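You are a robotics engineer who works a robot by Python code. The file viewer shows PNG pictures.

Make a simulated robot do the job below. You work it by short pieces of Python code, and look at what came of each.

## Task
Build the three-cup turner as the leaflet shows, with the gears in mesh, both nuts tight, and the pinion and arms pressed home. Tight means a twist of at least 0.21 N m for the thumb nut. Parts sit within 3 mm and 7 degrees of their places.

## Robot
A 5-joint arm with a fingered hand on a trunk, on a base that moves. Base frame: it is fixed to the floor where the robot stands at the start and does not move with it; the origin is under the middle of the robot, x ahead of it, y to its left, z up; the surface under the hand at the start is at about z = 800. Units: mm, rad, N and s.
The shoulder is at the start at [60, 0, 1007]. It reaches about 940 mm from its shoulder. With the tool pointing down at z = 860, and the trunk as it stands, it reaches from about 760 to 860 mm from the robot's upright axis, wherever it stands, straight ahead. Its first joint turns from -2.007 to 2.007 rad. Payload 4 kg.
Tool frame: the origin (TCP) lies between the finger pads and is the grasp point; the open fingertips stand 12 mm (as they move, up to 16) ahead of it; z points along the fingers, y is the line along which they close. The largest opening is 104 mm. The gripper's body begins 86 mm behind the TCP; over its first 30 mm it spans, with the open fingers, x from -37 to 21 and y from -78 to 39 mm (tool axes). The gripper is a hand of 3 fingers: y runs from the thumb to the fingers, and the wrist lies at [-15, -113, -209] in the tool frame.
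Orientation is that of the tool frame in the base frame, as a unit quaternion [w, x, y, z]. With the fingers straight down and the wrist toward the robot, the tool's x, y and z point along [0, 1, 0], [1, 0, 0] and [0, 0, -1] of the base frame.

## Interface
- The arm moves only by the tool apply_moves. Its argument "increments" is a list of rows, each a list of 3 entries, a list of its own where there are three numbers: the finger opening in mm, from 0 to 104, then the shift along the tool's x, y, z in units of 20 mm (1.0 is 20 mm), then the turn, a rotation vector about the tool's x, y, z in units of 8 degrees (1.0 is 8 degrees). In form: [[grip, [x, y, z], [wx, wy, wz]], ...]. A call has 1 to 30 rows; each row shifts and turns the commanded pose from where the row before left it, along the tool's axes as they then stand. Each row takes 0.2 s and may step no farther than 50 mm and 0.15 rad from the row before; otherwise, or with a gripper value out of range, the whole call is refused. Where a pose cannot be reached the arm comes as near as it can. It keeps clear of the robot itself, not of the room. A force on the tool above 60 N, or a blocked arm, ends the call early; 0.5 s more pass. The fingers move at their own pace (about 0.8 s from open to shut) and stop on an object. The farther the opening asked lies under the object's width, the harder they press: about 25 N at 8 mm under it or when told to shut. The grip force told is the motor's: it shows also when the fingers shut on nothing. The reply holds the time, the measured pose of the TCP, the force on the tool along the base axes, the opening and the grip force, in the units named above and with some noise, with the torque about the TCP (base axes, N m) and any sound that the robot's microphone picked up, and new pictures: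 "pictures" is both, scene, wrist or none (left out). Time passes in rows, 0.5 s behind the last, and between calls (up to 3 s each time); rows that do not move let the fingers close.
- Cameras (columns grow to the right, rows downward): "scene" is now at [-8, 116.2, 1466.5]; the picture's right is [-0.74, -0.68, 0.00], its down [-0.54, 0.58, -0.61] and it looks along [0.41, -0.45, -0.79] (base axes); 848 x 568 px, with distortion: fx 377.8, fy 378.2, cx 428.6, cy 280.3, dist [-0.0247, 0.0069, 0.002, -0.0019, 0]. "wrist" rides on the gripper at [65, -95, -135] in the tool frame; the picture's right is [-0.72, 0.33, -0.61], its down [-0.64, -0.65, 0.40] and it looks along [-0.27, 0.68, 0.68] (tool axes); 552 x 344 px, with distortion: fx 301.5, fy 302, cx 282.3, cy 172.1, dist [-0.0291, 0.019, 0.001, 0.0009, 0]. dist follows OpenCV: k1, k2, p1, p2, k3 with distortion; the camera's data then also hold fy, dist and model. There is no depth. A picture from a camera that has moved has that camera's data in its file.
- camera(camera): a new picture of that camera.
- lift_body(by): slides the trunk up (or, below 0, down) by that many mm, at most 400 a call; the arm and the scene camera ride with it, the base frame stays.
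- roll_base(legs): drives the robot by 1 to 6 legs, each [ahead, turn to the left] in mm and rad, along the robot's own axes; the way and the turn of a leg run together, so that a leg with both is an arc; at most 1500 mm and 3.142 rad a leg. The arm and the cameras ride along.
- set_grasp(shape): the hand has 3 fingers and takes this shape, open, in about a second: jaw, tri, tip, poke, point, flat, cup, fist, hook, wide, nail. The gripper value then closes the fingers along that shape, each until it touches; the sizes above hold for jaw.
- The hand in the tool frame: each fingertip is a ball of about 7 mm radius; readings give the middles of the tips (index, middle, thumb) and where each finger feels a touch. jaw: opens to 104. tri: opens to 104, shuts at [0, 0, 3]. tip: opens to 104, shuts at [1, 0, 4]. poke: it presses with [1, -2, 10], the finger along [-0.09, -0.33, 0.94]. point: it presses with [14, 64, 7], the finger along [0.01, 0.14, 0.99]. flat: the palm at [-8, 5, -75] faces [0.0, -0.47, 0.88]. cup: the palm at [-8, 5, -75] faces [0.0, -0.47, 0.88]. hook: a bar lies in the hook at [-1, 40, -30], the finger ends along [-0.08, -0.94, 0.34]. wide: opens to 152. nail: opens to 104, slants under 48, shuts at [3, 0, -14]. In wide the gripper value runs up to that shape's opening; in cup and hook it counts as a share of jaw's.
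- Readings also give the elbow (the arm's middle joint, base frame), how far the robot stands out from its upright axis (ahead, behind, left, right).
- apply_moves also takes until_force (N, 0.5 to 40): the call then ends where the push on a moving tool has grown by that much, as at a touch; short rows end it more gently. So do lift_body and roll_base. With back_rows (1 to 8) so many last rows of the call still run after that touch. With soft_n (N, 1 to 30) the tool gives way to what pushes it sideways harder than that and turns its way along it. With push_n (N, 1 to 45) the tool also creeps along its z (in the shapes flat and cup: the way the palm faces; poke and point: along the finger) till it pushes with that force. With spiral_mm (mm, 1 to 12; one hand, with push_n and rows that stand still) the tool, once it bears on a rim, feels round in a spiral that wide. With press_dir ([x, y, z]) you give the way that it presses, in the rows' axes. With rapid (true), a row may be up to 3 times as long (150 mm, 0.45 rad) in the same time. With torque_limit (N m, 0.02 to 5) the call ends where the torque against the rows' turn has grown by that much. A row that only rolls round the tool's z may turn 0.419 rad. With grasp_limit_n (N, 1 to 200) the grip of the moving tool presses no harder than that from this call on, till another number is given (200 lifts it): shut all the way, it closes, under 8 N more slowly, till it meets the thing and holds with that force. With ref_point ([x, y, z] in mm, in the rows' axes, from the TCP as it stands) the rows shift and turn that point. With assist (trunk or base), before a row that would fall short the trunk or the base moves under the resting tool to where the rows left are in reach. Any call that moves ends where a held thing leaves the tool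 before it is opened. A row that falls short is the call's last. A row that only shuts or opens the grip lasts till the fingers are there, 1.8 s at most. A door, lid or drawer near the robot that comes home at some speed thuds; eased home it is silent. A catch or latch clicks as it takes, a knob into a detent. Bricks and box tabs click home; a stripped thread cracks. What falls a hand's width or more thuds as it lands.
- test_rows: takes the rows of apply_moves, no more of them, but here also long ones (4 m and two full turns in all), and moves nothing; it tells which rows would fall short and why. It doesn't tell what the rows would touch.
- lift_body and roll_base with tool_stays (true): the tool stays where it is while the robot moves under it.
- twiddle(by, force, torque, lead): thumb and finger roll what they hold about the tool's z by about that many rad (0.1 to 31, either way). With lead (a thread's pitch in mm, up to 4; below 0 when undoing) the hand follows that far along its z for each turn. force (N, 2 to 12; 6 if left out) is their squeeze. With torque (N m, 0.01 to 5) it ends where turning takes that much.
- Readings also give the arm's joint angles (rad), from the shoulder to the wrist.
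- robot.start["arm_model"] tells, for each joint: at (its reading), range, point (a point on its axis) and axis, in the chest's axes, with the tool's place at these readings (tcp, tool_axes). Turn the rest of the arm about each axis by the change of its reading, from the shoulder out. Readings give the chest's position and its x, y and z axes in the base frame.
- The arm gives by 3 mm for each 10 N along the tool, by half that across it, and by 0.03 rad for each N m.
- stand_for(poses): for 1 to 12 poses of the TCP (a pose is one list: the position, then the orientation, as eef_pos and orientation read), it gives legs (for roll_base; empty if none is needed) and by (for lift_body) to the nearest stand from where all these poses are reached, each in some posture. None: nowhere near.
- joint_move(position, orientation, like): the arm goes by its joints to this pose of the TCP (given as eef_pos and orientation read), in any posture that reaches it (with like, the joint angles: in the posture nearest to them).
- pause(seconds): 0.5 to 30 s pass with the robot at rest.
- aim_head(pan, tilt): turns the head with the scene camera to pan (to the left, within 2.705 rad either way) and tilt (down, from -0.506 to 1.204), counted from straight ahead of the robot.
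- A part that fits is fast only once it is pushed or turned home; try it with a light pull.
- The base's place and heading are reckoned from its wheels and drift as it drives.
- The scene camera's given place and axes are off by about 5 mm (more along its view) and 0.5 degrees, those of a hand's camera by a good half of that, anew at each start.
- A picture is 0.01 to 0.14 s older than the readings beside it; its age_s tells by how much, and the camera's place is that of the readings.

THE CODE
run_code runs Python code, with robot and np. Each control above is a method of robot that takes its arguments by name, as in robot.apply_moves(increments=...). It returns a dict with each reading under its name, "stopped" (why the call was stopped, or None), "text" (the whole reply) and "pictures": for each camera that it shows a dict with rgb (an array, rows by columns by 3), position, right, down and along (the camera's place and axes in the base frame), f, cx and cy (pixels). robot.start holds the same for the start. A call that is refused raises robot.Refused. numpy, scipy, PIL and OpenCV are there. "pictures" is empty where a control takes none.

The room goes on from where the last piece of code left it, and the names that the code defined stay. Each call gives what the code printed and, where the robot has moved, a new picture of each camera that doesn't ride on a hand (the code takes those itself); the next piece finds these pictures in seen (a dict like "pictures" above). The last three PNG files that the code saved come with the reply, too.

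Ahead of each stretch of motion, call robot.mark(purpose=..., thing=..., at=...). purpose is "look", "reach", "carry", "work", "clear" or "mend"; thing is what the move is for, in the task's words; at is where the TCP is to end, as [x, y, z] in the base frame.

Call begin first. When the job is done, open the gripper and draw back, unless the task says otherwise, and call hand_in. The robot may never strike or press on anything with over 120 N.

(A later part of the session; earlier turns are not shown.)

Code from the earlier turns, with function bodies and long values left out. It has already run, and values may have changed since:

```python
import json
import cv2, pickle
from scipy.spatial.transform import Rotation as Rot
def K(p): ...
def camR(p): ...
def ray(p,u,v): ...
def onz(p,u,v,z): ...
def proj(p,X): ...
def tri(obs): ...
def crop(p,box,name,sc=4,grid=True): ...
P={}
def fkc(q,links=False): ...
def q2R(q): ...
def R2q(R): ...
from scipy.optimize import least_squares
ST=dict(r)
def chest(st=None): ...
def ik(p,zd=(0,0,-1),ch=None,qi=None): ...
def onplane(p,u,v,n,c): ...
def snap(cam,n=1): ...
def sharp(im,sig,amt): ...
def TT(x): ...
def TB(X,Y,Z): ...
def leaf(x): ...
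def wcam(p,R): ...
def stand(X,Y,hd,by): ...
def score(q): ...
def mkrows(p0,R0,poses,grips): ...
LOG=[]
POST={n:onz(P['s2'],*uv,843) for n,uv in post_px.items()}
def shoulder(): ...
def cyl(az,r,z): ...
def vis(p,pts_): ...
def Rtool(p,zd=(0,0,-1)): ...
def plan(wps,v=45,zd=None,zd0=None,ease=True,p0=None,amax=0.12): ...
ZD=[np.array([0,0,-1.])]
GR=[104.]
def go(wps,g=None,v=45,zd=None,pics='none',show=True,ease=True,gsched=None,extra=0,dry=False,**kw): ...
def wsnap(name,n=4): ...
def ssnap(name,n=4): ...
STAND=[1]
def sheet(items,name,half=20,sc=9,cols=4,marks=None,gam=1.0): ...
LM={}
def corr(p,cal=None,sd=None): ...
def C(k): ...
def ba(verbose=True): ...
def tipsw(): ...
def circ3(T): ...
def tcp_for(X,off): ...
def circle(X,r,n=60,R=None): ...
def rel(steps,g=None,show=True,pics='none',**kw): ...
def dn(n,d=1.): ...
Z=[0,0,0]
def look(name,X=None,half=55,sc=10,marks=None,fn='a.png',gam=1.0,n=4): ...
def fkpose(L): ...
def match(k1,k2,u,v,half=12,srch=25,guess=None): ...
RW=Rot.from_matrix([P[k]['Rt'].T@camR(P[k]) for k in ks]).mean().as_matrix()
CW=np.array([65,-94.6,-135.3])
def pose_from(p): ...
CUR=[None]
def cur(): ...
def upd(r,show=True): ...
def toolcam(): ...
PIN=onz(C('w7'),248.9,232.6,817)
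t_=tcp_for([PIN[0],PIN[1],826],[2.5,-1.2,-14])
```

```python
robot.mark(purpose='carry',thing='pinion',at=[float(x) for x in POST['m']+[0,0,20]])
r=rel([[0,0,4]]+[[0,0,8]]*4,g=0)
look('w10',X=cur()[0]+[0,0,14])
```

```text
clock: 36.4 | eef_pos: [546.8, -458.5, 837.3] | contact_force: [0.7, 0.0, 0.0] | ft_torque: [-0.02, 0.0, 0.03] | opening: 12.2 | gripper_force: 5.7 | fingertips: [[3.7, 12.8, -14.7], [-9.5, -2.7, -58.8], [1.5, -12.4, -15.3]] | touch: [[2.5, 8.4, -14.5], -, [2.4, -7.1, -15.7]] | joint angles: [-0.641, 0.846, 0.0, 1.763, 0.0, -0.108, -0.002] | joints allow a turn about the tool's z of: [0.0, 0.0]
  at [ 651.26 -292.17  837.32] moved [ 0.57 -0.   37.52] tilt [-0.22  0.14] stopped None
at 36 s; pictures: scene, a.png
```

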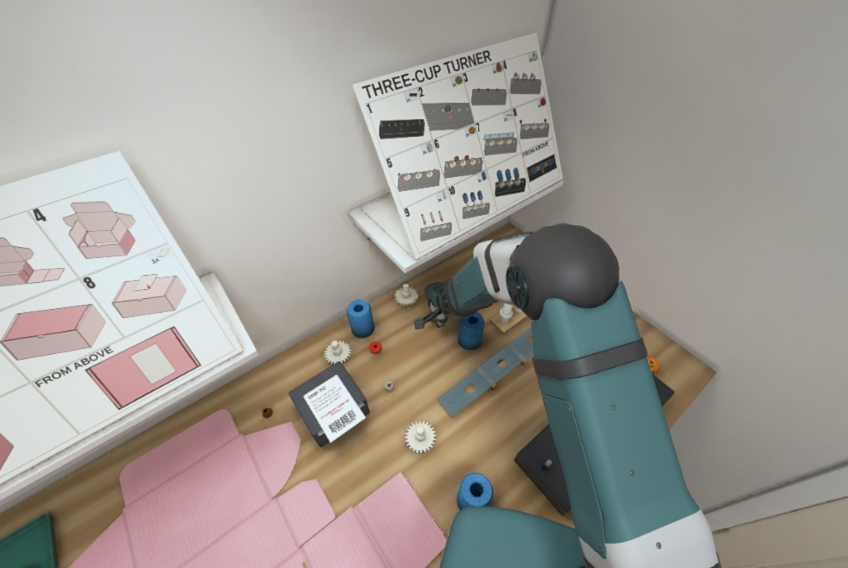

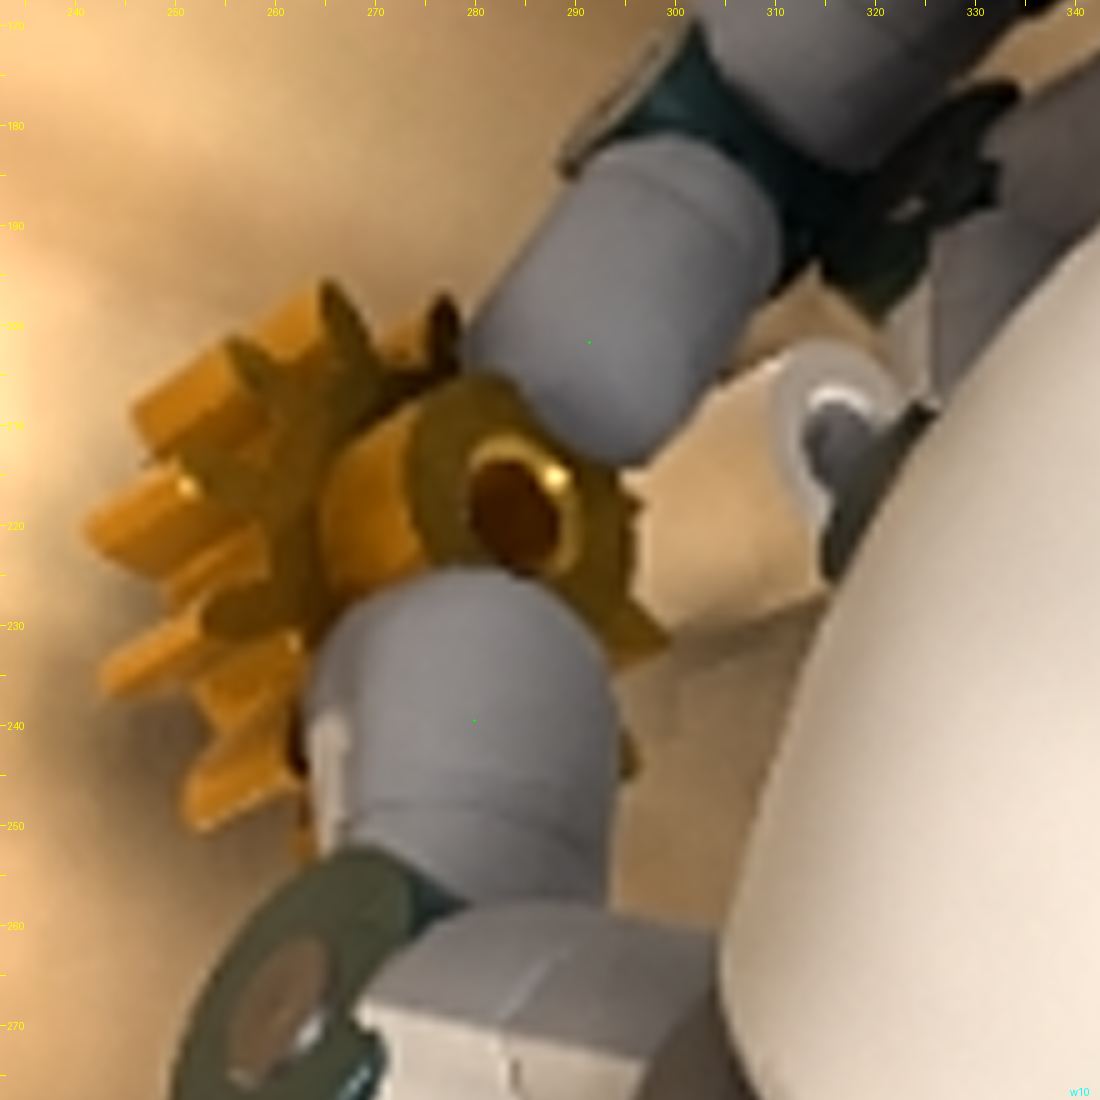

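```python
def gearpts(x,idx,N,Ra,th,H):
    # x: bottom centre (3), tilt rotvec (2), phase ; idx list of (kind,k); z up in 'up' frame
    R=Rot.from_rotvec([x[3],x[4],0]).as_matrix();o=[]
    for kind,k in idx:
        a=x[5]+k*2*np.pi/N
        o.append([0,0,H] if kind=='h' else [0,0,k] if kind=='ax' else [Ra*np.cos(a),Ra*np.sin(a),th if kind=='t' else 0])
    return x[:3]+np.array(o,float)@R.T
k9=[(('t',-1),280.5,196),(('t',0),269,193.5),(('t',1),258.5,198.7),(('t',2),252,211.5),(('t',3),254,226.5),(('b',1),248.8,205.5),(('b',2),242.8,217),(('b',3),244,232),(('b',4),252.3,246.5),(('h',0),287,217),(('t',8),301,232)]
k10=[(('t',-1),277,197),(('t',0),265,195.5),(('t',1),255.3,201.5),(('t',2),250,214.5),(('t',3),252.5,229.5),(('b',1),245.7,208.5),(('b',2),240.7,220.5),(('b',3),243,236),(('b',4),252,250),(('h',0),284.7,218),(('t',8),299.5,232)]
def fitgear(k,kp,x0,N,Ra,th,H,pri=None):
    c=C(k);idx=[a[0] for a in kp];uv=np.array([a[1:] for a in kp])
    best=None
    for ph in np.linspace(0,2*np.pi,8,endpoint=False):
        x0=np.r_[x0[:5],ph]
        o=least_squares(lambda x:np.r_[(proj(c,gearpts(x,idx,N,Ra,th,H))-uv).ravel()/.5,pri(x) if pri else []],x0)
        if best is None or o.cost<best.cost:best=o
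    return best
c=C('w9');idx=[a[0] for a in k9];uv=np.array([a[1:] for a in k9])
b=fitgear('w9',k9,np.r_[PIN-[0,0,16],0,0,0],12,17.5,8,16,lambda x:[(x[2]-801)/.5,x[3]/.001,x[4]/.001]);print(b.x,b.fun)
o=least_squares(lambda y:np.r_[(proj(c,gearpts(np.r_[y[:2],801,0,0,y[2]],idx,12,*y[3:]))-uv).ravel()],np.r_[b.x[:2],b.x[5],17.5,8,16]);print(o.x,o.fun)
p,R=cur()
b=fitgear('w10',k10,np.r_[p,0,0,0],12,*o.x[3:],lambda x:[(x[2]-p[2]-.5)/1.]);print(b.x,b.fun,'tilt deg',np.degrees(b.x[3:5]))
print('in tool: bottom',R.T@(b.x[:3]-p),'axis',R.T@Rot.from_rotvec([b.x[3],b.x[4],0]).apply([0,0,1]))
```

```text
[ 548.74 -456.28  799.97    0.      0.      6.45] [ 0.94 -1.67 -1.12 -1.14 -1.88 -0.31 -0.93 -0.32 -2.56  3.3   1.82 -4.29  1.6  -2.21  1.12  0.46  0.88  1.7  -0.34  2.41  1.47  1.11 -2.06  0.2   0.3 ]
[ 548.33 -454.11    6.45   16.37    9.6    17.8 ] [ 0.28 -0.22 -0.2   0.15 -0.07  0.33  0.71 -0.27 -0.14  0.72  0.06 -0.65  0.25 -0.25 -0.06  0.19 -0.66 -0.04  0.18  0.38 -0.37 -0.45]
[ 547.63 -453.33  838.01   -0.      0.07    6.49] [ 0.2   0.51  0.02  0.61 -0.52  0.38  0.38 -0.82 -0.05  0.81  0.23  0.01  0.26  0.31 -0.4  -0.03 -0.92 -0.46  0.82 -0.41 -0.03 -0.88  0.19] tilt deg [-0.14  3.82]
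in tool: bottom [ 4.51 -2.77 -0.67] axis [ 0.04  0.05 -1.  ]
at 36 s; pictures: none, as the robot has not moved
```

```python
for z in (855,860,865): print(TT(onz(C('s2'),618.0,430.2,z)))
for z in (842,846,850): print(TT(onz(C('s2'),615.0,432.8,z)))
MS=onz(C('s2'),618.0,430.2,862)
r=upd(robot.lift_body(by=180,tool_stays=True));print(r['chest position'],TT(cur()[0]))
go([TB(590,-255,875),TB(430,-270,905),TB(255,-345,915)],v=40,g=0)
wsnap('w11');crop(P['w11'],(0,0,552,344),'a.png',2.6);ssnap('s5')
```

```text
[ 206.24 -388.16  855.  ]
[ 206.47 -385.12  860.  ]
[ 206.7  -382.09  865.  ]
[ 206.6  -386.93  842.  ]
[ 206.78 -384.55  846.  ]
[ 206.95 -382.18  850.  ]
clock: 39.5 | eef_pos: [548.2, -456.3, 835.9] | contact_force: [-0.5, -0.1, -1.2] | ft_torque: [-0.03, 0.05, 0.04] | opening: 12.2 | gripper_force: 5.8 | fingertips: [[3.7, 12.8, -14.7], [-9.5, -2.7, -58.8], [1.5, -12.4, -15.3]] | touch: [[3.3, 7.7, -13.4], -, [1.9, -6.7, -15.2]] | joint angles: [-0.642, 0.979, 0.0, 1.714, 0.0, -0.197, -0.002] | out of reach, approached as far as the arm can: row 1
[49.7, -35.7, 1191.1] [ 652.24 -292.44  835.35]
Traceback (most recent call last):
  File "code33", line 6, in <module>
    go([TB(590,-255,875),TB(430,-270,905),TB(255,-345,915)],v=40,g=0)
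    ~~^^^^^^^^^^^^^^^^^^^^^^^^^^^^^^^^^^^^^^^^^^^^^^^^^^^^^^^^^^^^^^^
  File "code13", line 30, in go
    poses=plan(wps,v,zd,ease=ease)
  File "code13", line 26, in plan
    out.append((p,Rtool(p,z0*(1-a)+z1*a)))
                  ~~~~~^^^^^^^^^^^^^^^^^
  File "code13", line 4, in Rtool
    if e>1.5: raise ValueError(f'out of reach {TT(np.array(p))} err {e:.1f}')
              ^^^^^^^^^^^^^^^^^^^^^^^^^^^^^^^^^^^^^^^^^^^^^^^^^^^^^^^^^^^^^^^
ValueError: out of reach [ 378.7  -289.86  909.79] err 8.4
at 39 s; pictures: scene
```

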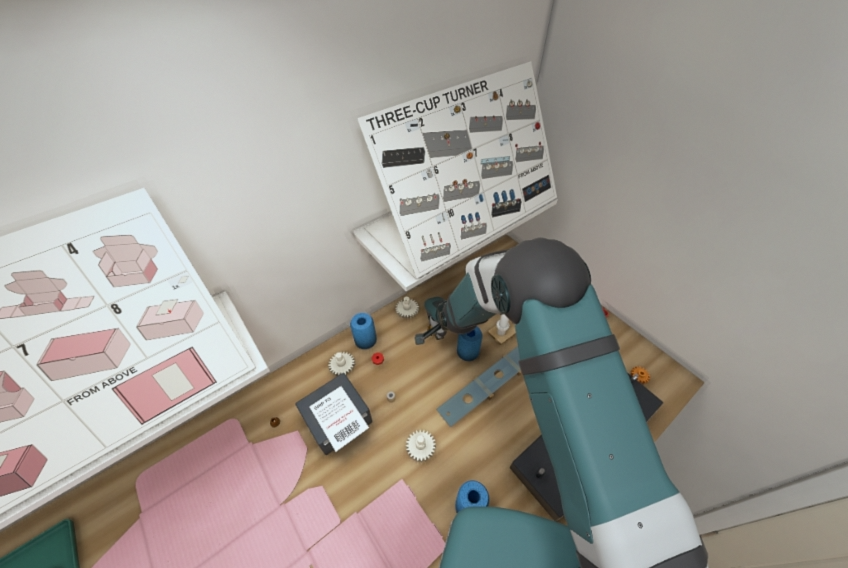

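```python
import re
def tr(rows):
    o=robot.test_rows(increments=rows);m=re.search(r'\(base frame\): (\[\[.*\]\])',o['text']);return np.array(json.loads(m.group(1))),o
g=0
T0,o=tr([[g,Z,Z]]);print(o)
p,R=cur();print(T0,p+np.array(ST['fingertips'])@R.T)
for ax in np.eye(3):
    T,o=tr([[g,[float(x) for x in ax*100],Z]]);print(((T-T0).mean(0)/2000).round(4).tolist(),(R@ax).round(4).tolist(),(Rtool(p)@ax).round(4).tolist())
print(o['text'])
```

```text
{'stopped': None, 'text': 'every row is in reach\nfingertips at the last pose, as now bent (base frame): [[560.0, -462.0, 850.0], [539.0, -463.0, 895.0], [538.0, -448.0, 851.0]]', 'every row is in reach': '', 'fingertips at the last pose, as now bent (base frame)': [[560.0, -462.0, 850.0], [539.0, -463.0, 895.0], [538.0, -448.0, 851.0]], 'pictures': {}}
[[ 560. -462.  850.]
 [ 539. -463.  895.]
 [ 538. -448.  851.]] [[ 560.17 -464.16  850.07]
 [ 539.74 -464.95  894.13]
 [ 539.04 -450.26  850.64]]
Traceback (most recent call last):
  File "code34", line 9, in <module>
    T,o=tr([[g,[float(x) for x in ax*100],Z]]);print(((T-T0).mean(0)/2000).round(4).tolist(),(R@ax).round(4).tolist(),(Rtool(p)@ax).round(4).tolist())
        ~~^^^^^^^^^^^^^^^^^^^^^^^^^^^^^^^^^^^^
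  File "code34", line 4, in tr
    o=robot.test_rows(increments=rows);m=re.search(r'\(base frame\): (\[\[.*\]\])',o['text']);return np.array(json.loads(m.group(1))),o
Refused: 100.0 is not a number from -75 to 75
at 39 s; pictures: scene
```

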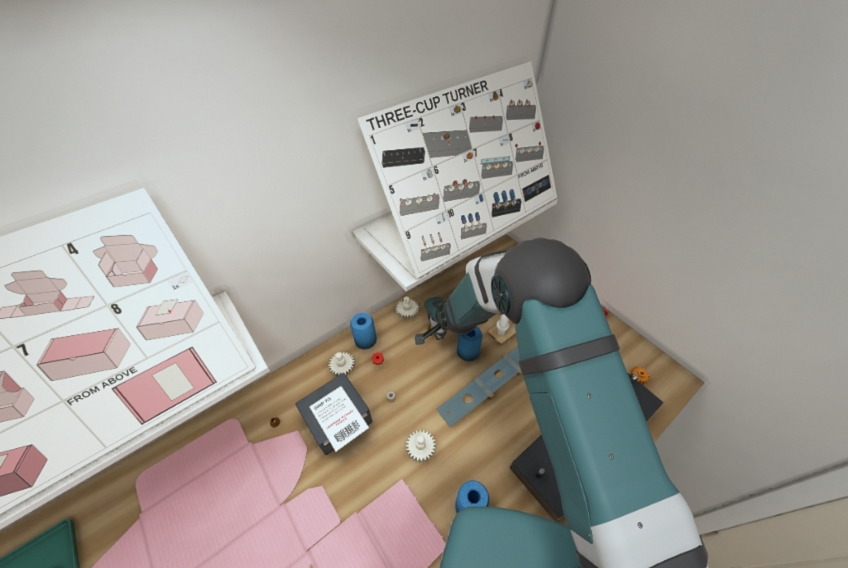

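```python
for ax in np.eye(3):
    T,o=tr([[g,[float(x) for x in ax*70],Z]]);print(((T-T0).mean(0)/1400).round(4).tolist(),(R@ax).round(4).tolist(),(Rtool(p)@ax).round(4).tolist())
print(o['text'])
```

```text
[0.62, 0.7848, -0.0014] [0.6201, 0.7845, 0.002] [0.6231, 0.7821, -0.0]
[0.7843, -0.62, 0.0014] [0.7845, -0.6201, 0.0008] [0.7821, -0.6231, -0.0]
[0.0, -0.0017, -1.0] [0.0019, 0.0011, -1.0] [0.0, -0.0, -1.0]
would fall short: row 1 (row 1: the arm is stretched; short by 1047.0 mm and 0.0 rad; no clear posture reaches the last pose from here; with assist the robot looks for a place from which the rows are in reach)
fingertips at the last pose, as now bent (base frame): [[560.0, -465.0, -550.0], [539.0, -465.0, -505.0], [538.0, -450.0, -549.0]]
at 39 s; pictures: scene
```

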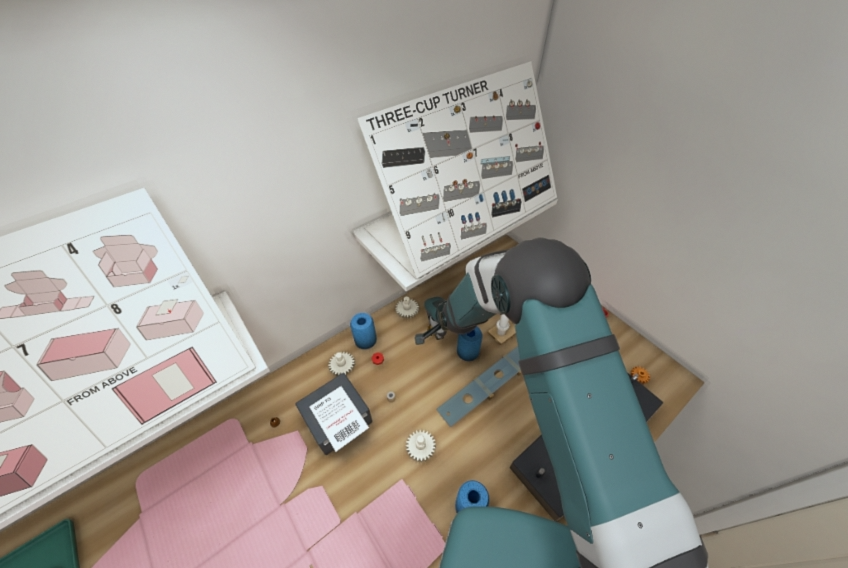

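```python
clk={'w3':17.3,'w3b':17.8,'w4':18.8,'w4b':19.3,'w5':22.2,'w6':24.1,'w7':29.2,'w8':30.6,'w9':34.9,'w10':36.4,'w1':12.8,'w2':15.6}
for k,t in clk.items(): P[k]['log']=[L for L in LOG if abs(L['clock']-t)<.01][-1]
def altcam(k,src):
    p=dict(P[k]);L=p['log']
    if src=='cam':return corr(p)
    a,R=fkpose(L) if src=='fk' else (np.array(L['eef_pos']),q2R(L['orientation']))
    p['position']=a+R@CW;p['right'],p['down'],p['along']=(R@RW).T;return corr(p)
def warpmatch(k1,k2,X,half=9,srch=7,n=(0,0,1)):
    """match patch round 3-D point X from k1 into k2 using the plane's homography"""
    c1,c2=C(k1),C(k2);n=np.array(n,float);uv2=proj(c2,X)[0];uv1=proj(c1,X)[0]
    J=np.array([proj(c1,onplane(c2,*(uv2+d),n,X@n))[0]-uv1 for d in np.eye(2)]).T
    M=np.c_[J,uv1-J@[half,half]];t=cv2.warpAffine(P[k1]['f32'],M,(2*half+1,)*2,flags=cv2.INTER_CUBIC|cv2.WARP_INVERSE_MAP)
    w=cv2.getRectSubPix(P[k2]['f32'],(2*(half+srch)+1,)*2,(float(uv2[0]),float(uv2[1])))
    m=cv2.matchTemplate(w,t,cv2.TM_CCOEFF_NORMED);j,i=np.unravel_index(m[1:-1,1:-1].argmax(),(2*srch-1,)*2);i+=1;j+=1
    sub=lambda a,b,c:.5*(a-c)/(a-2*b+c)
    return uv2[0]-srch+i+sub(*m[j,i-1:i+2]),uv2[1]-srch+j+sub(*m[j-1:j+2,i]),m.max()
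ks=['w2','w3','w3b','w4','w4b','w5','w6','w7','w8','w9','w10']
X1=onz(C('w4b'),299.6,62.5,843.5);X2=onz(C('w4b'),245,100,809)
obs={n:{k:warpmatch('w4b',k,X) for k in ks} for n,X in (('a',X1),('b',X2))}
for n in obs:
  print([round(float(obs[n][k][2]),2) for k in ks])
  for src in ('cam','eef','fk'):
    X,e=tri([(altcam(k,src),*obs[n][k][:2]) for k in ks]);e=np.array(e);print(n,src,TT(X),'rms',e.std(0),'\n   ',e[:,0].round(1),'\n   ',e[:,1].round(1))
```

```text
[0.9, 0.96, 0.96, 0.99, 1.0, 0.98, 0.97, 0.97, 0.97, 0.97, 0.98]
a cam [ 770.4  -291.85  847.03] rms [0.53 0.66] 
    [-0.2  0.   0.  -0.9 -0.8  0.1 -0.1 -0.1  0.9  0.9  0.1] 
    [ 0.1 -0.9 -0.8  0.6  0.5  1.2  0.2  0.2  0.1 -1.  -0.2]
a eef [ 769.77 -291.37  847.4 ] rms [0.42 0.89] 
    [ 0.   0.2 -0.   0.5  0.6 -0.4 -0.5 -0.5 -0.3  0.7 -0. ] 
    [-0.7 -0.3  0.   1.3  1.2 -0.8  1.1  1.1 -1.1 -0.9 -0.7]
a fk [ 770.02 -291.24  846.74] rms [0.4  0.45] 
    [-0.7  0.2 -0.5 -0.3  0.3 -0.3  0.4  0.4  0.6  0.   0.1] 
    [-0.  -0.9 -0.4  0.4 -0.4  0.3  0.2  0.3  0.7  0.4 -0.4]
[0.96, 0.96, 0.96, 0.99, 1.0, 0.98, 0.98, 0.97, 0.98, 0.97, 0.96]
b cam [ 749.22 -271.28  807.72] rms [0.54 0.66] 
    [-0.  -0.1 -0.2 -0.7 -0.7  0.2 -0.2 -0.1  1.1  0.9  0. ] 
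    [ 0.2 -1.1 -0.9  0.6  0.6  0.8  0.5  0.5 -0.1 -0.9 -0.2]
b eef [ 750.02 -271.47  806.69] rms [0.47 1.01] 
    [ 0.3  0.1 -0.2  0.5  0.5 -0.5 -0.5 -0.5 -0.3  0.9 -0.4] 
    [-0.7 -0.4 -0.1  1.3  1.4 -1.1  1.3  1.3 -1.1 -0.8 -0.6]
b fk [ 749.21 -270.83  806.93] rms [0.45 0.47] 
    [-0.6  0.  -0.8 -0.1  0.3 -0.4  0.5  0.5  0.7  0.3  0. ] 
    [ 0.1 -1.  -0.4  0.5 -0.2 -0.1  0.4  0.5  0.5  0.3 -0.4]
at 39 s; pictures: none, as the robot has not moved
```

```python
def fuse(L,camp):
    a,Ra=fkpose(L);b,Rb=camp;e,Re=np.array(L['eef_pos']),q2R(L['orientation'])
    return .45*a+.35*b+.2*e,Rot.from_matrix([Ra,Rb,Re]).mean([.45,.35,.2]).as_matrix()
def setpose(p,pos,R):
    p['tcp'],p['Rt']=pos,R;p['position']=pos+R@CW;p['right'],p['down'],p['along']=(R@RW).T
for k in clk:
    p=P[k];setpose(p,*fuse(p['log'],pose_from(p)))
def cur():
    if CUR[0] is None: CUR[0]=fuse(ST,pose_from(robot.camera(camera='wrist')['pictures']['wrist']))
    return CUR[0][0].copy(),CUR[0][1].copy()
CUR[0]=None
def wsnap(name,n=4):
    p=snap('wrist',n);p['log']=LOG[-1];setpose(p,*cur());p['tips']=np.array(ST['fingertips']);p['stand']=STAND[0];p['cam']='wrist';P[name]=p;return p
def cmdpose():
    pr=[([61.37,3.11,.213],Z),([-.171,63.59,1.234],[0,0,22.5]),([-59.413,-7.77,2.571],[22.5,0,0]),([1.013,-5.039,-57.783],[0,22.5,0])]
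    Ts=[tr([[GR[0],a,b]])[0] for a,b in pr];p,R=cur();tp=np.array(ST['fingertips'])
    def f(x):
        Rr=R@Rot.from_rotvec(x[3:6]).as_matrix();t=tp+x[6:].reshape(3,3)
        return np.r_[np.ravel([(p+x[:3]+Rr@(np.array(a)*20)+t@(Rr@Rot.from_rotvec(np.radians(8)*np.array(b,float)).as_matrix()).T-T)/.3 for (a,b),T in zip(pr,Ts)]),x[6:]/1.]
    o=least_squares(f,np.zeros(15));x=o.x
    return p+x[:3],R@Rot.from_rotvec(x[3:6]).as_matrix(),tp+x[6:].reshape(3,3)
pc,Rc_,tp=cmdpose();print(TT(pc-cur()[0]),tp-ST['fingertips'])
def run(poses,gs,show=True,pics='none',start=None,**kw):
    pc,Rc_=start or cmdpose()[:2];rows=mkrows(pc,Rc_,poses,gs);p0=cur()[0]
    r=robot.apply_moves(increments=rows,pictures=pics,**kw);upd(r,show);GR[0]=rows[-1][0];p,R=cur()
    if show: print('  at',TT(p),'moved',TT(p-p0),'vs cmd',TT(p-poses[-1][0]),'rot err',np.degrees(Rot.from_matrix(poses[-1][1].T@R).as_rotvec()),'STOP' if r['stopped'] else '')
    return r
def go(wps,g=None,v=45,zd=None,ease=True,gsched=None,extra=0,dry=False,**kw):
    st=cmdpose()[:2];poses=plan(wps,v,zd,ease=ease,p0=st[0]);g=GR[0] if g is None else g
    n=len(poses);gs=[g]*n if gsched is None else [gsched(i,n,poses[i][0]) for i in range(n)]
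    poses=poses+[poses[-1]]*extra;gs=gs+[gs[-1]]*extra
    if dry:
        print(len(poses),[TT(a).round().tolist() for a,b in poses]);print(robot.test_rows(increments=mkrows(*st,poses,gs)[:30])['text']);return
    r=run(poses,gs,start=st,**kw);ZD[0]=np.array((0,0,-1.) if zd is None else zd,float);return r
def rel(steps,g=None,**kw):
    st=cmdpose()[:2];pp=st[0].copy();poses=[];g=GR[0] if g is None else g
    for d in steps: pp=pp+np.array(d,float);poses.append((pp,Rtool(pp,ZD[0])))
    return run(poses,g,start=st,**kw)
go([TB(590,-255,848),TB(500,-245,852)],v=40,g=0)
r=upd(robot.lift_body(by=110));print(r['chest position'],TT(cur()[0]))
go([TB(380,-290,945),TB(255,-352,912)],v=40,g=0)
wsnap('w11');crop(P['w11'],(0,0,552,344),'a.png',2.6);ssnap('s5')
```

```text
[-0.45 -0.06  0.01] [[ 0.37  0.15  0.92]
 [ 0.22 -0.15  0.04]
 [ 0.61 -0.44  0.53]]
clock: 41.3 | eef_pos: [415.5, -371.7, 852.6] | contact_force: [0.5, -0.3, 0.2] | ft_torque: [0.01, 0.0, -0.02] | opening: 12.7 | gripper_force: 6.2 | fingertips: [[3.2, 13.3, -15.8], [-9.5, -2.7, -58.8], [3.4, -12.2, -14.8]] | touch: [[3.3, 8.2, -12.6], -, [1.8, -8.2, -14.6]] | joint angles: [-0.607, 0.757, 0.0, 2.281, 0.0, -0.539, 0.0] | joints allow a turn about the tool's z of: [0.0, 0.0]
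  at [ 500.76 -244.56  852.93] moved [-150.76   46.41   16.86] vs cmd [0.76 0.44 0.93] rot err [ 0.16 -0.02 -0.03] 
clock: 43.2 | eef_pos: [415.4, -372.8, 962.1] | contact_force: [0.1, 0.3, -0.5] | ft_torque: [0.0, 0.0, 0.04] | opening: 12.7 | gripper_force: 5.7 | fingertips: [[3.2, 13.3, -15.8], [-9.5, -2.7, -58.8], [3.4, -12.2, -14.8]] | touch: [[3.3, 8.3, -13.0], -, [2.2, -8.5, -15.1]] | joint angles: [-0.606, 0.763, 0.0, 2.278, 0.0, -0.541, 0.0]
[49.3, -35.1, 1300.9] [ 500.89 -245.77  961.53]
clock: 45.3 | eef_pos: [149.0, -407.2, 912.5] | contact_force: [0.2, -0.2, -0.2] | ft_torque: [0.01, 0.01, 0.03] | opening: 12.7 | gripper_force: 6.3 | fingertips: [[3.2, 13.3, -15.8], [-9.5, -2.7, -58.8], [3.4, -12.2, -14.8]] | touch: [[2.8, 8.9, -13.1], -, [2.7, -7.9, -15.3]] | joint angles: [0.04, 0.949, 0.0, 2.548, 0.0, -0.998, -0.002] | joints allow a turn about the tool's z of: [0.0, 0.0]
  at [ 253.79 -349.41  912.98] moved [-247.1  -103.64  -48.55] vs cmd [-1.21  2.59  0.98] rot err [ 0.18 -0.06 -0.1 ]
at 45 s; pictures: scene, a.png
```

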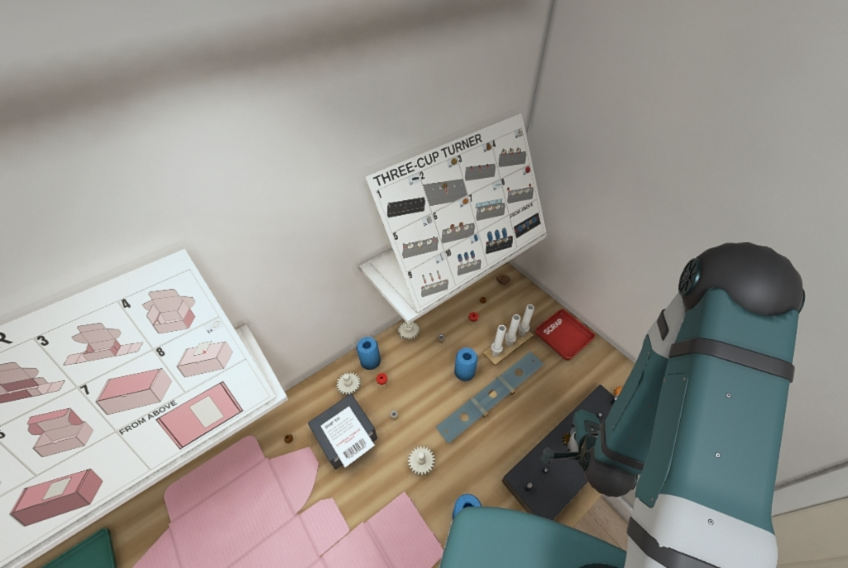

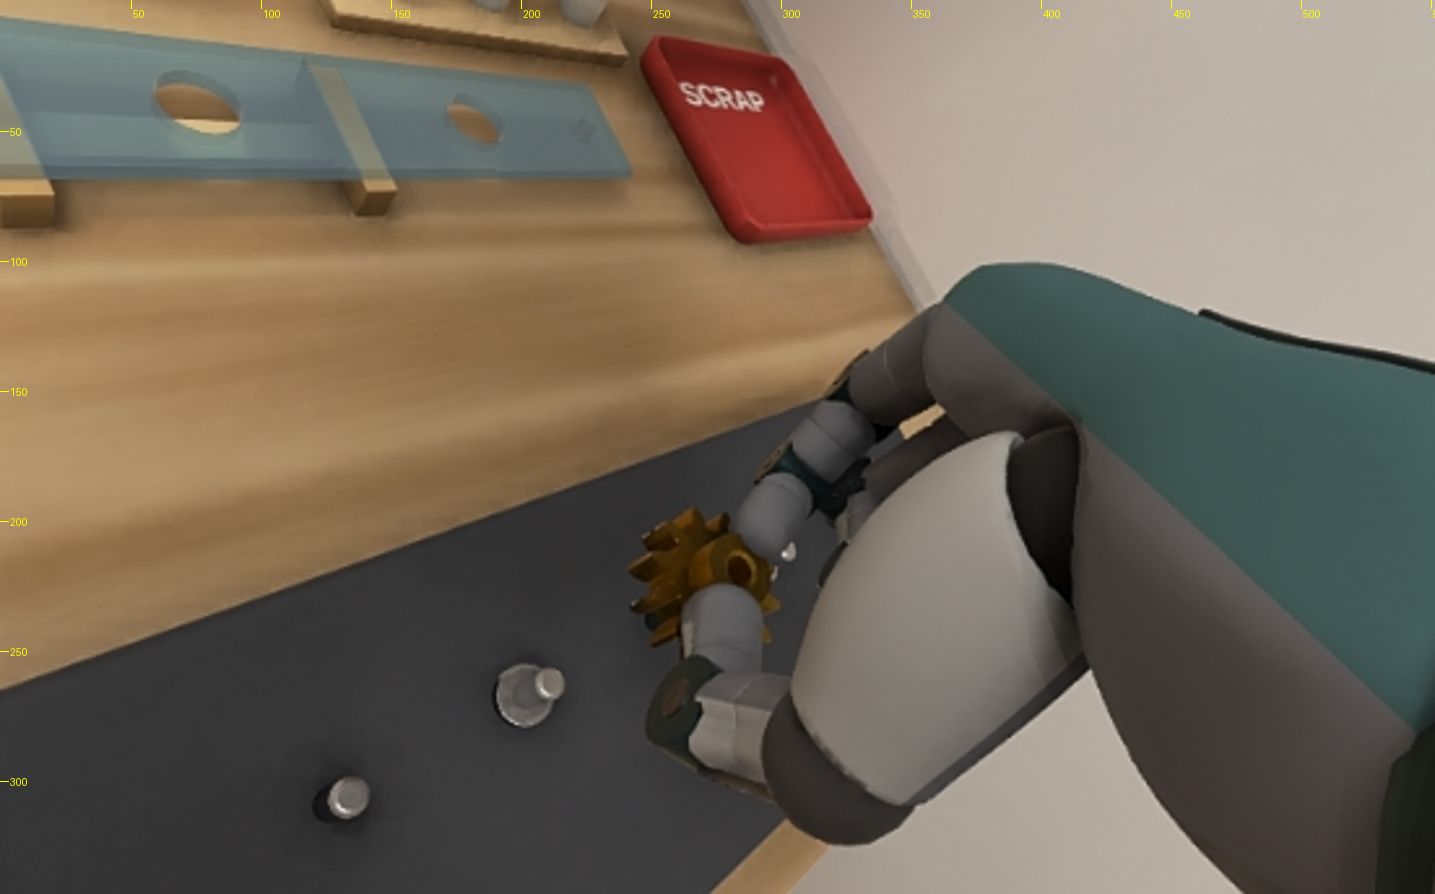

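```python
MS=onz(C('s2'),618.0,430.2,861)
OFF=np.array([4,-2,0.])
t_=tcp_for(MS+[0,0,50],OFF);print(proj(toolcam(),[OFF+[0,0,50]]))
go([t_],v=25,g=0,extra=1)
wsnap('w12');crop(P['w12'],(0,0,552,344),'a.png',2.6)
c=C('w12');sheet([('w12',*proj(c,MS)[0],proj(c,MS)),('w12',270,222),('w11',205,266),('w11',131,307)],'b.png',half=35,sc=10,cols=2)
```

```text
[[224.18 249.02]]
clock: 46.9 | eef_pos: [89.0, -429.5, 910.5] | contact_force: [0.5, -0.7, -0.7] | ft_torque: [0.0, -0.01, 0.0] | opening: 12.7 | gripper_force: 5.9 | fingertips: [[3.2, 13.3, -15.8], [-9.5, -2.7, -58.8], [3.4, -12.2, -14.8]] | touch: [[3.2, 7.9, -13.2], -, [3.0, -7.8, -14.9]] | joint angles: [0.229, 0.946, 0.0, 2.512, 0.0, -0.962, -0.002] | joints allow a turn about the tool's z of: [0.0, 0.0]
  at [ 203.11 -388.07  910.93] moved [-50.68 -38.66  -2.05] vs cmd [-0.2  -0.44 -0.07] rot err [-0.   -0.07  0.01]
at 47 s; pictures: scene, a.png, b.png
```

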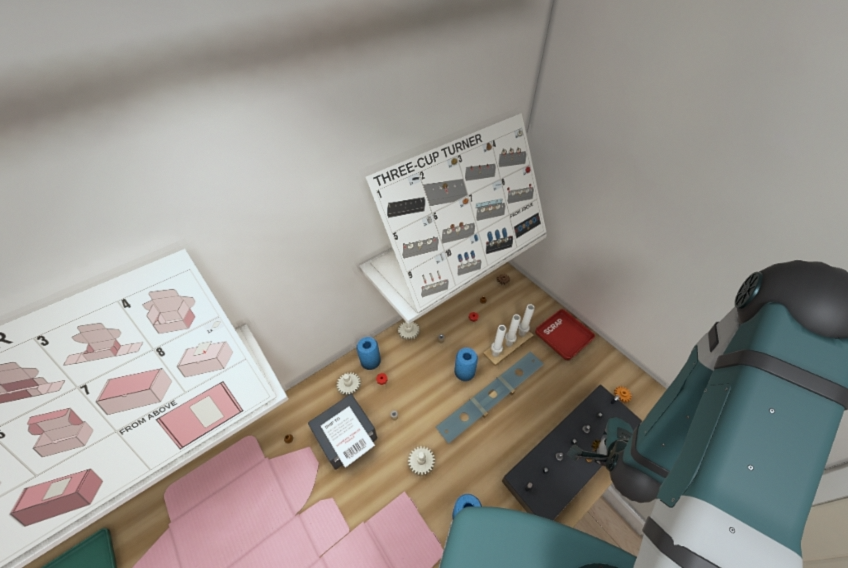

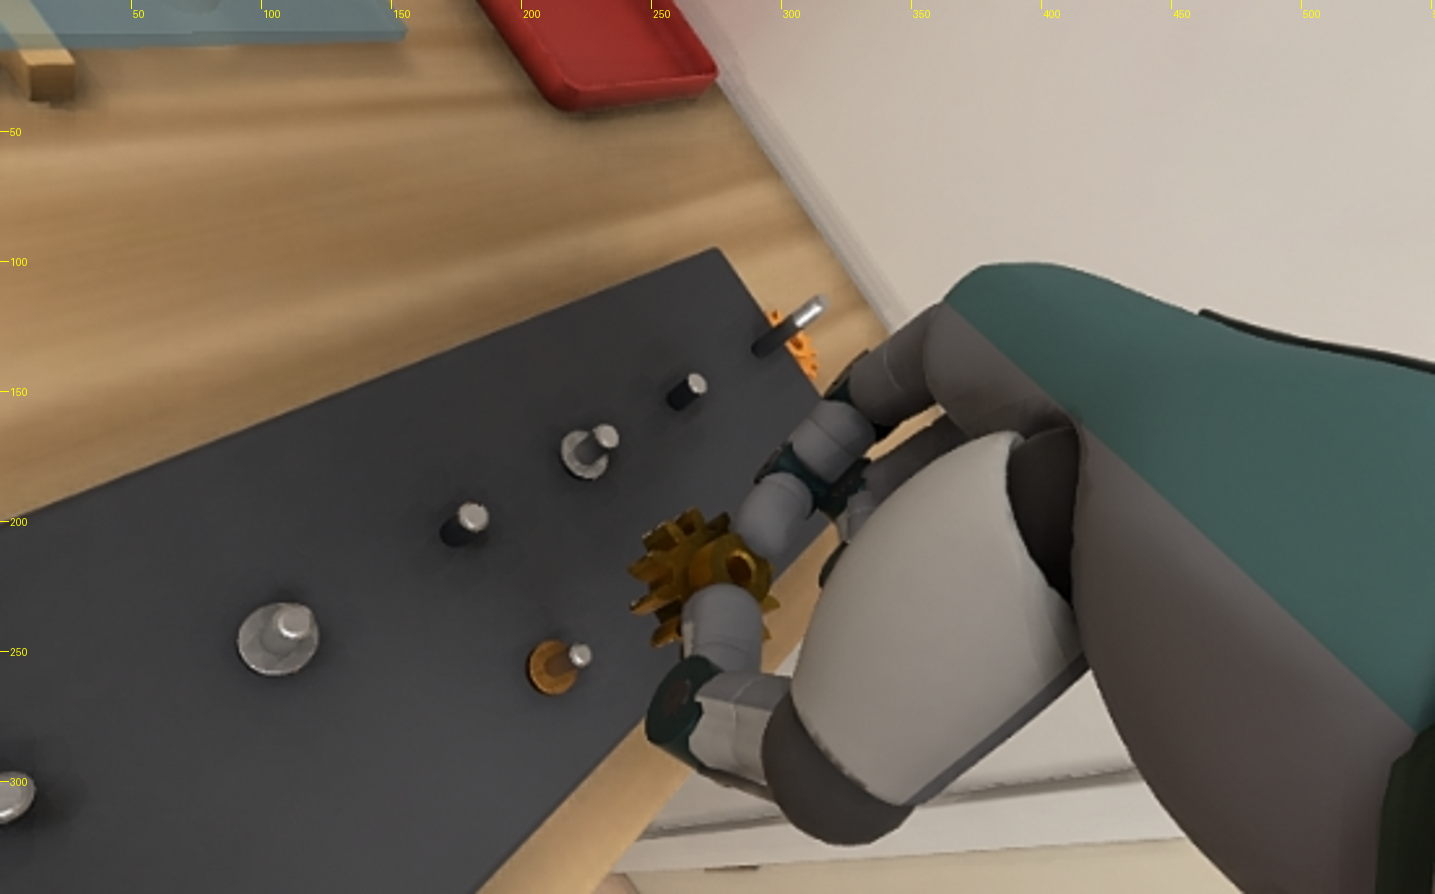

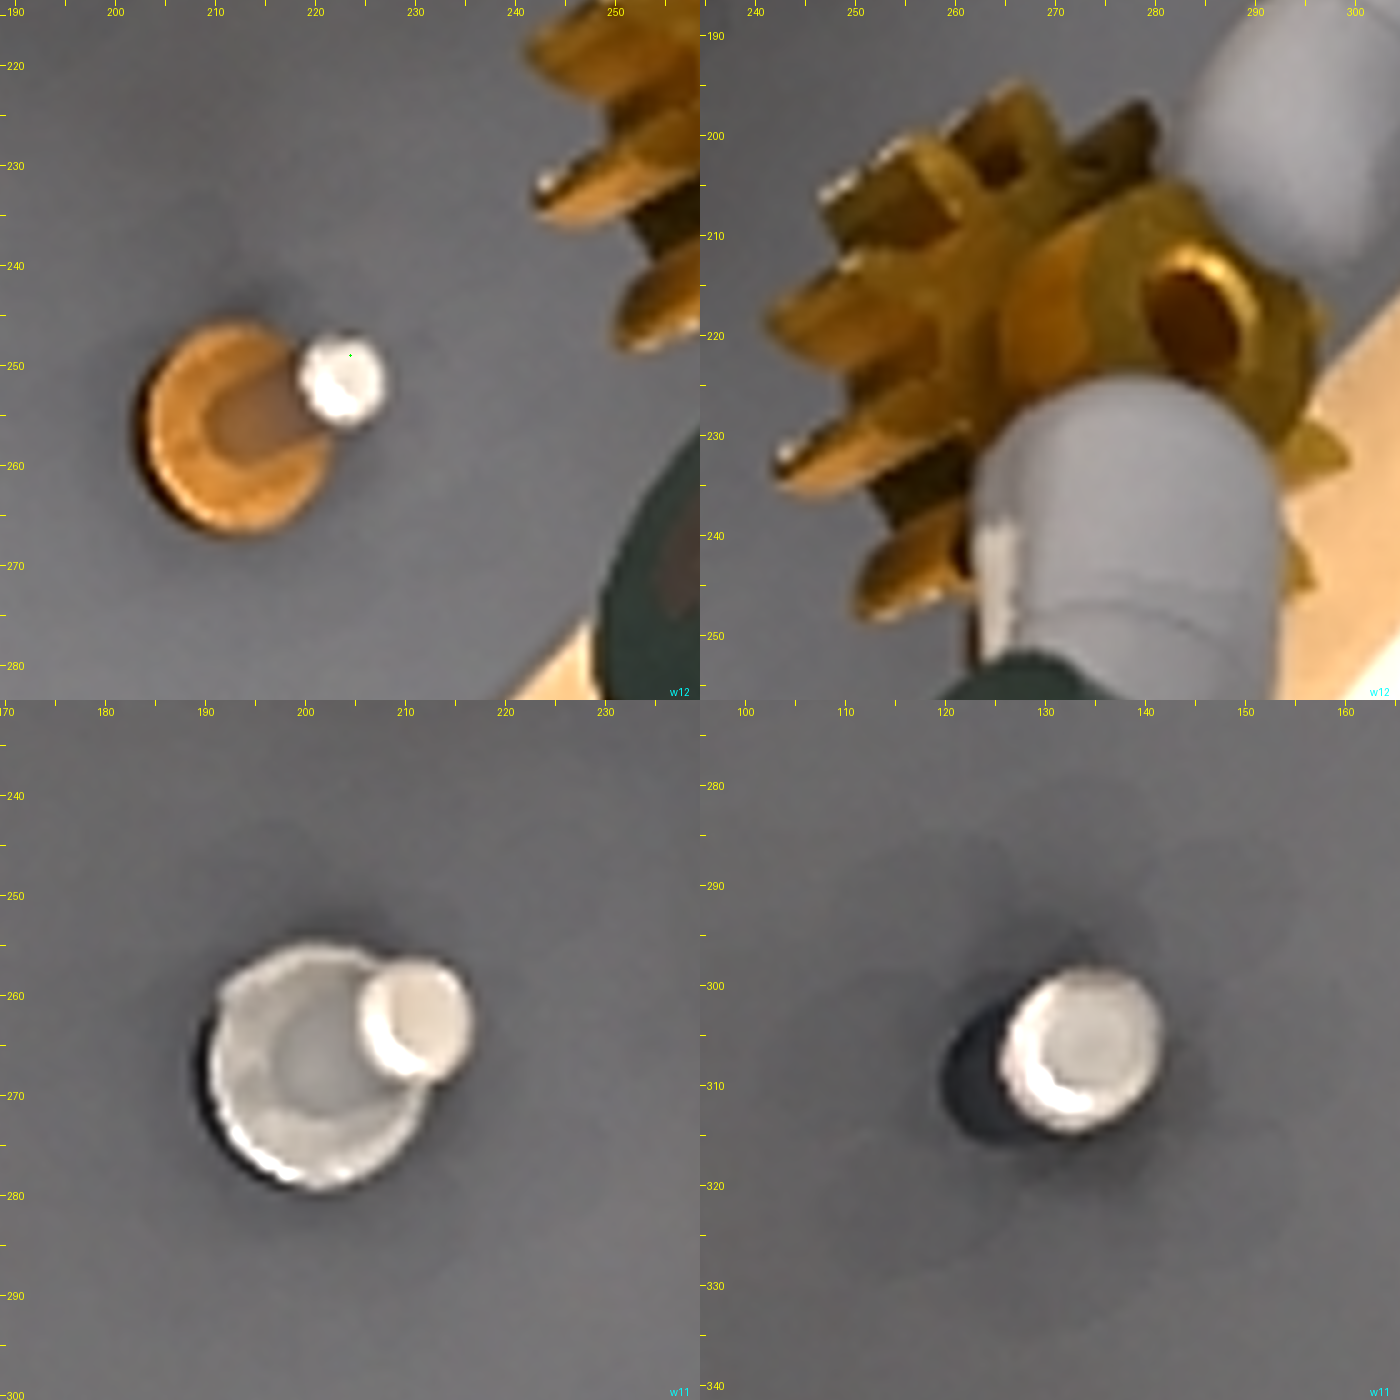

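```python
ssnap('s6',6)
sheet([('w12',108,244),('w12',178,201),('w12',227,173),('w12',264,151),('w12',305,125),('w12',275,97),('w11',222,48),('w11',182,45),('w11',75,39),('w11',302,212),('w12',20,306),('w0',226,302)],'a.png',half=20,sc=9)
c=C('s6');sheet([('s6',*proj(c,POST[n])[0]) for n in POST],'b.png',half=12,sc=15)
```

```text
at 47 s; pictures: a.png, b.png
```

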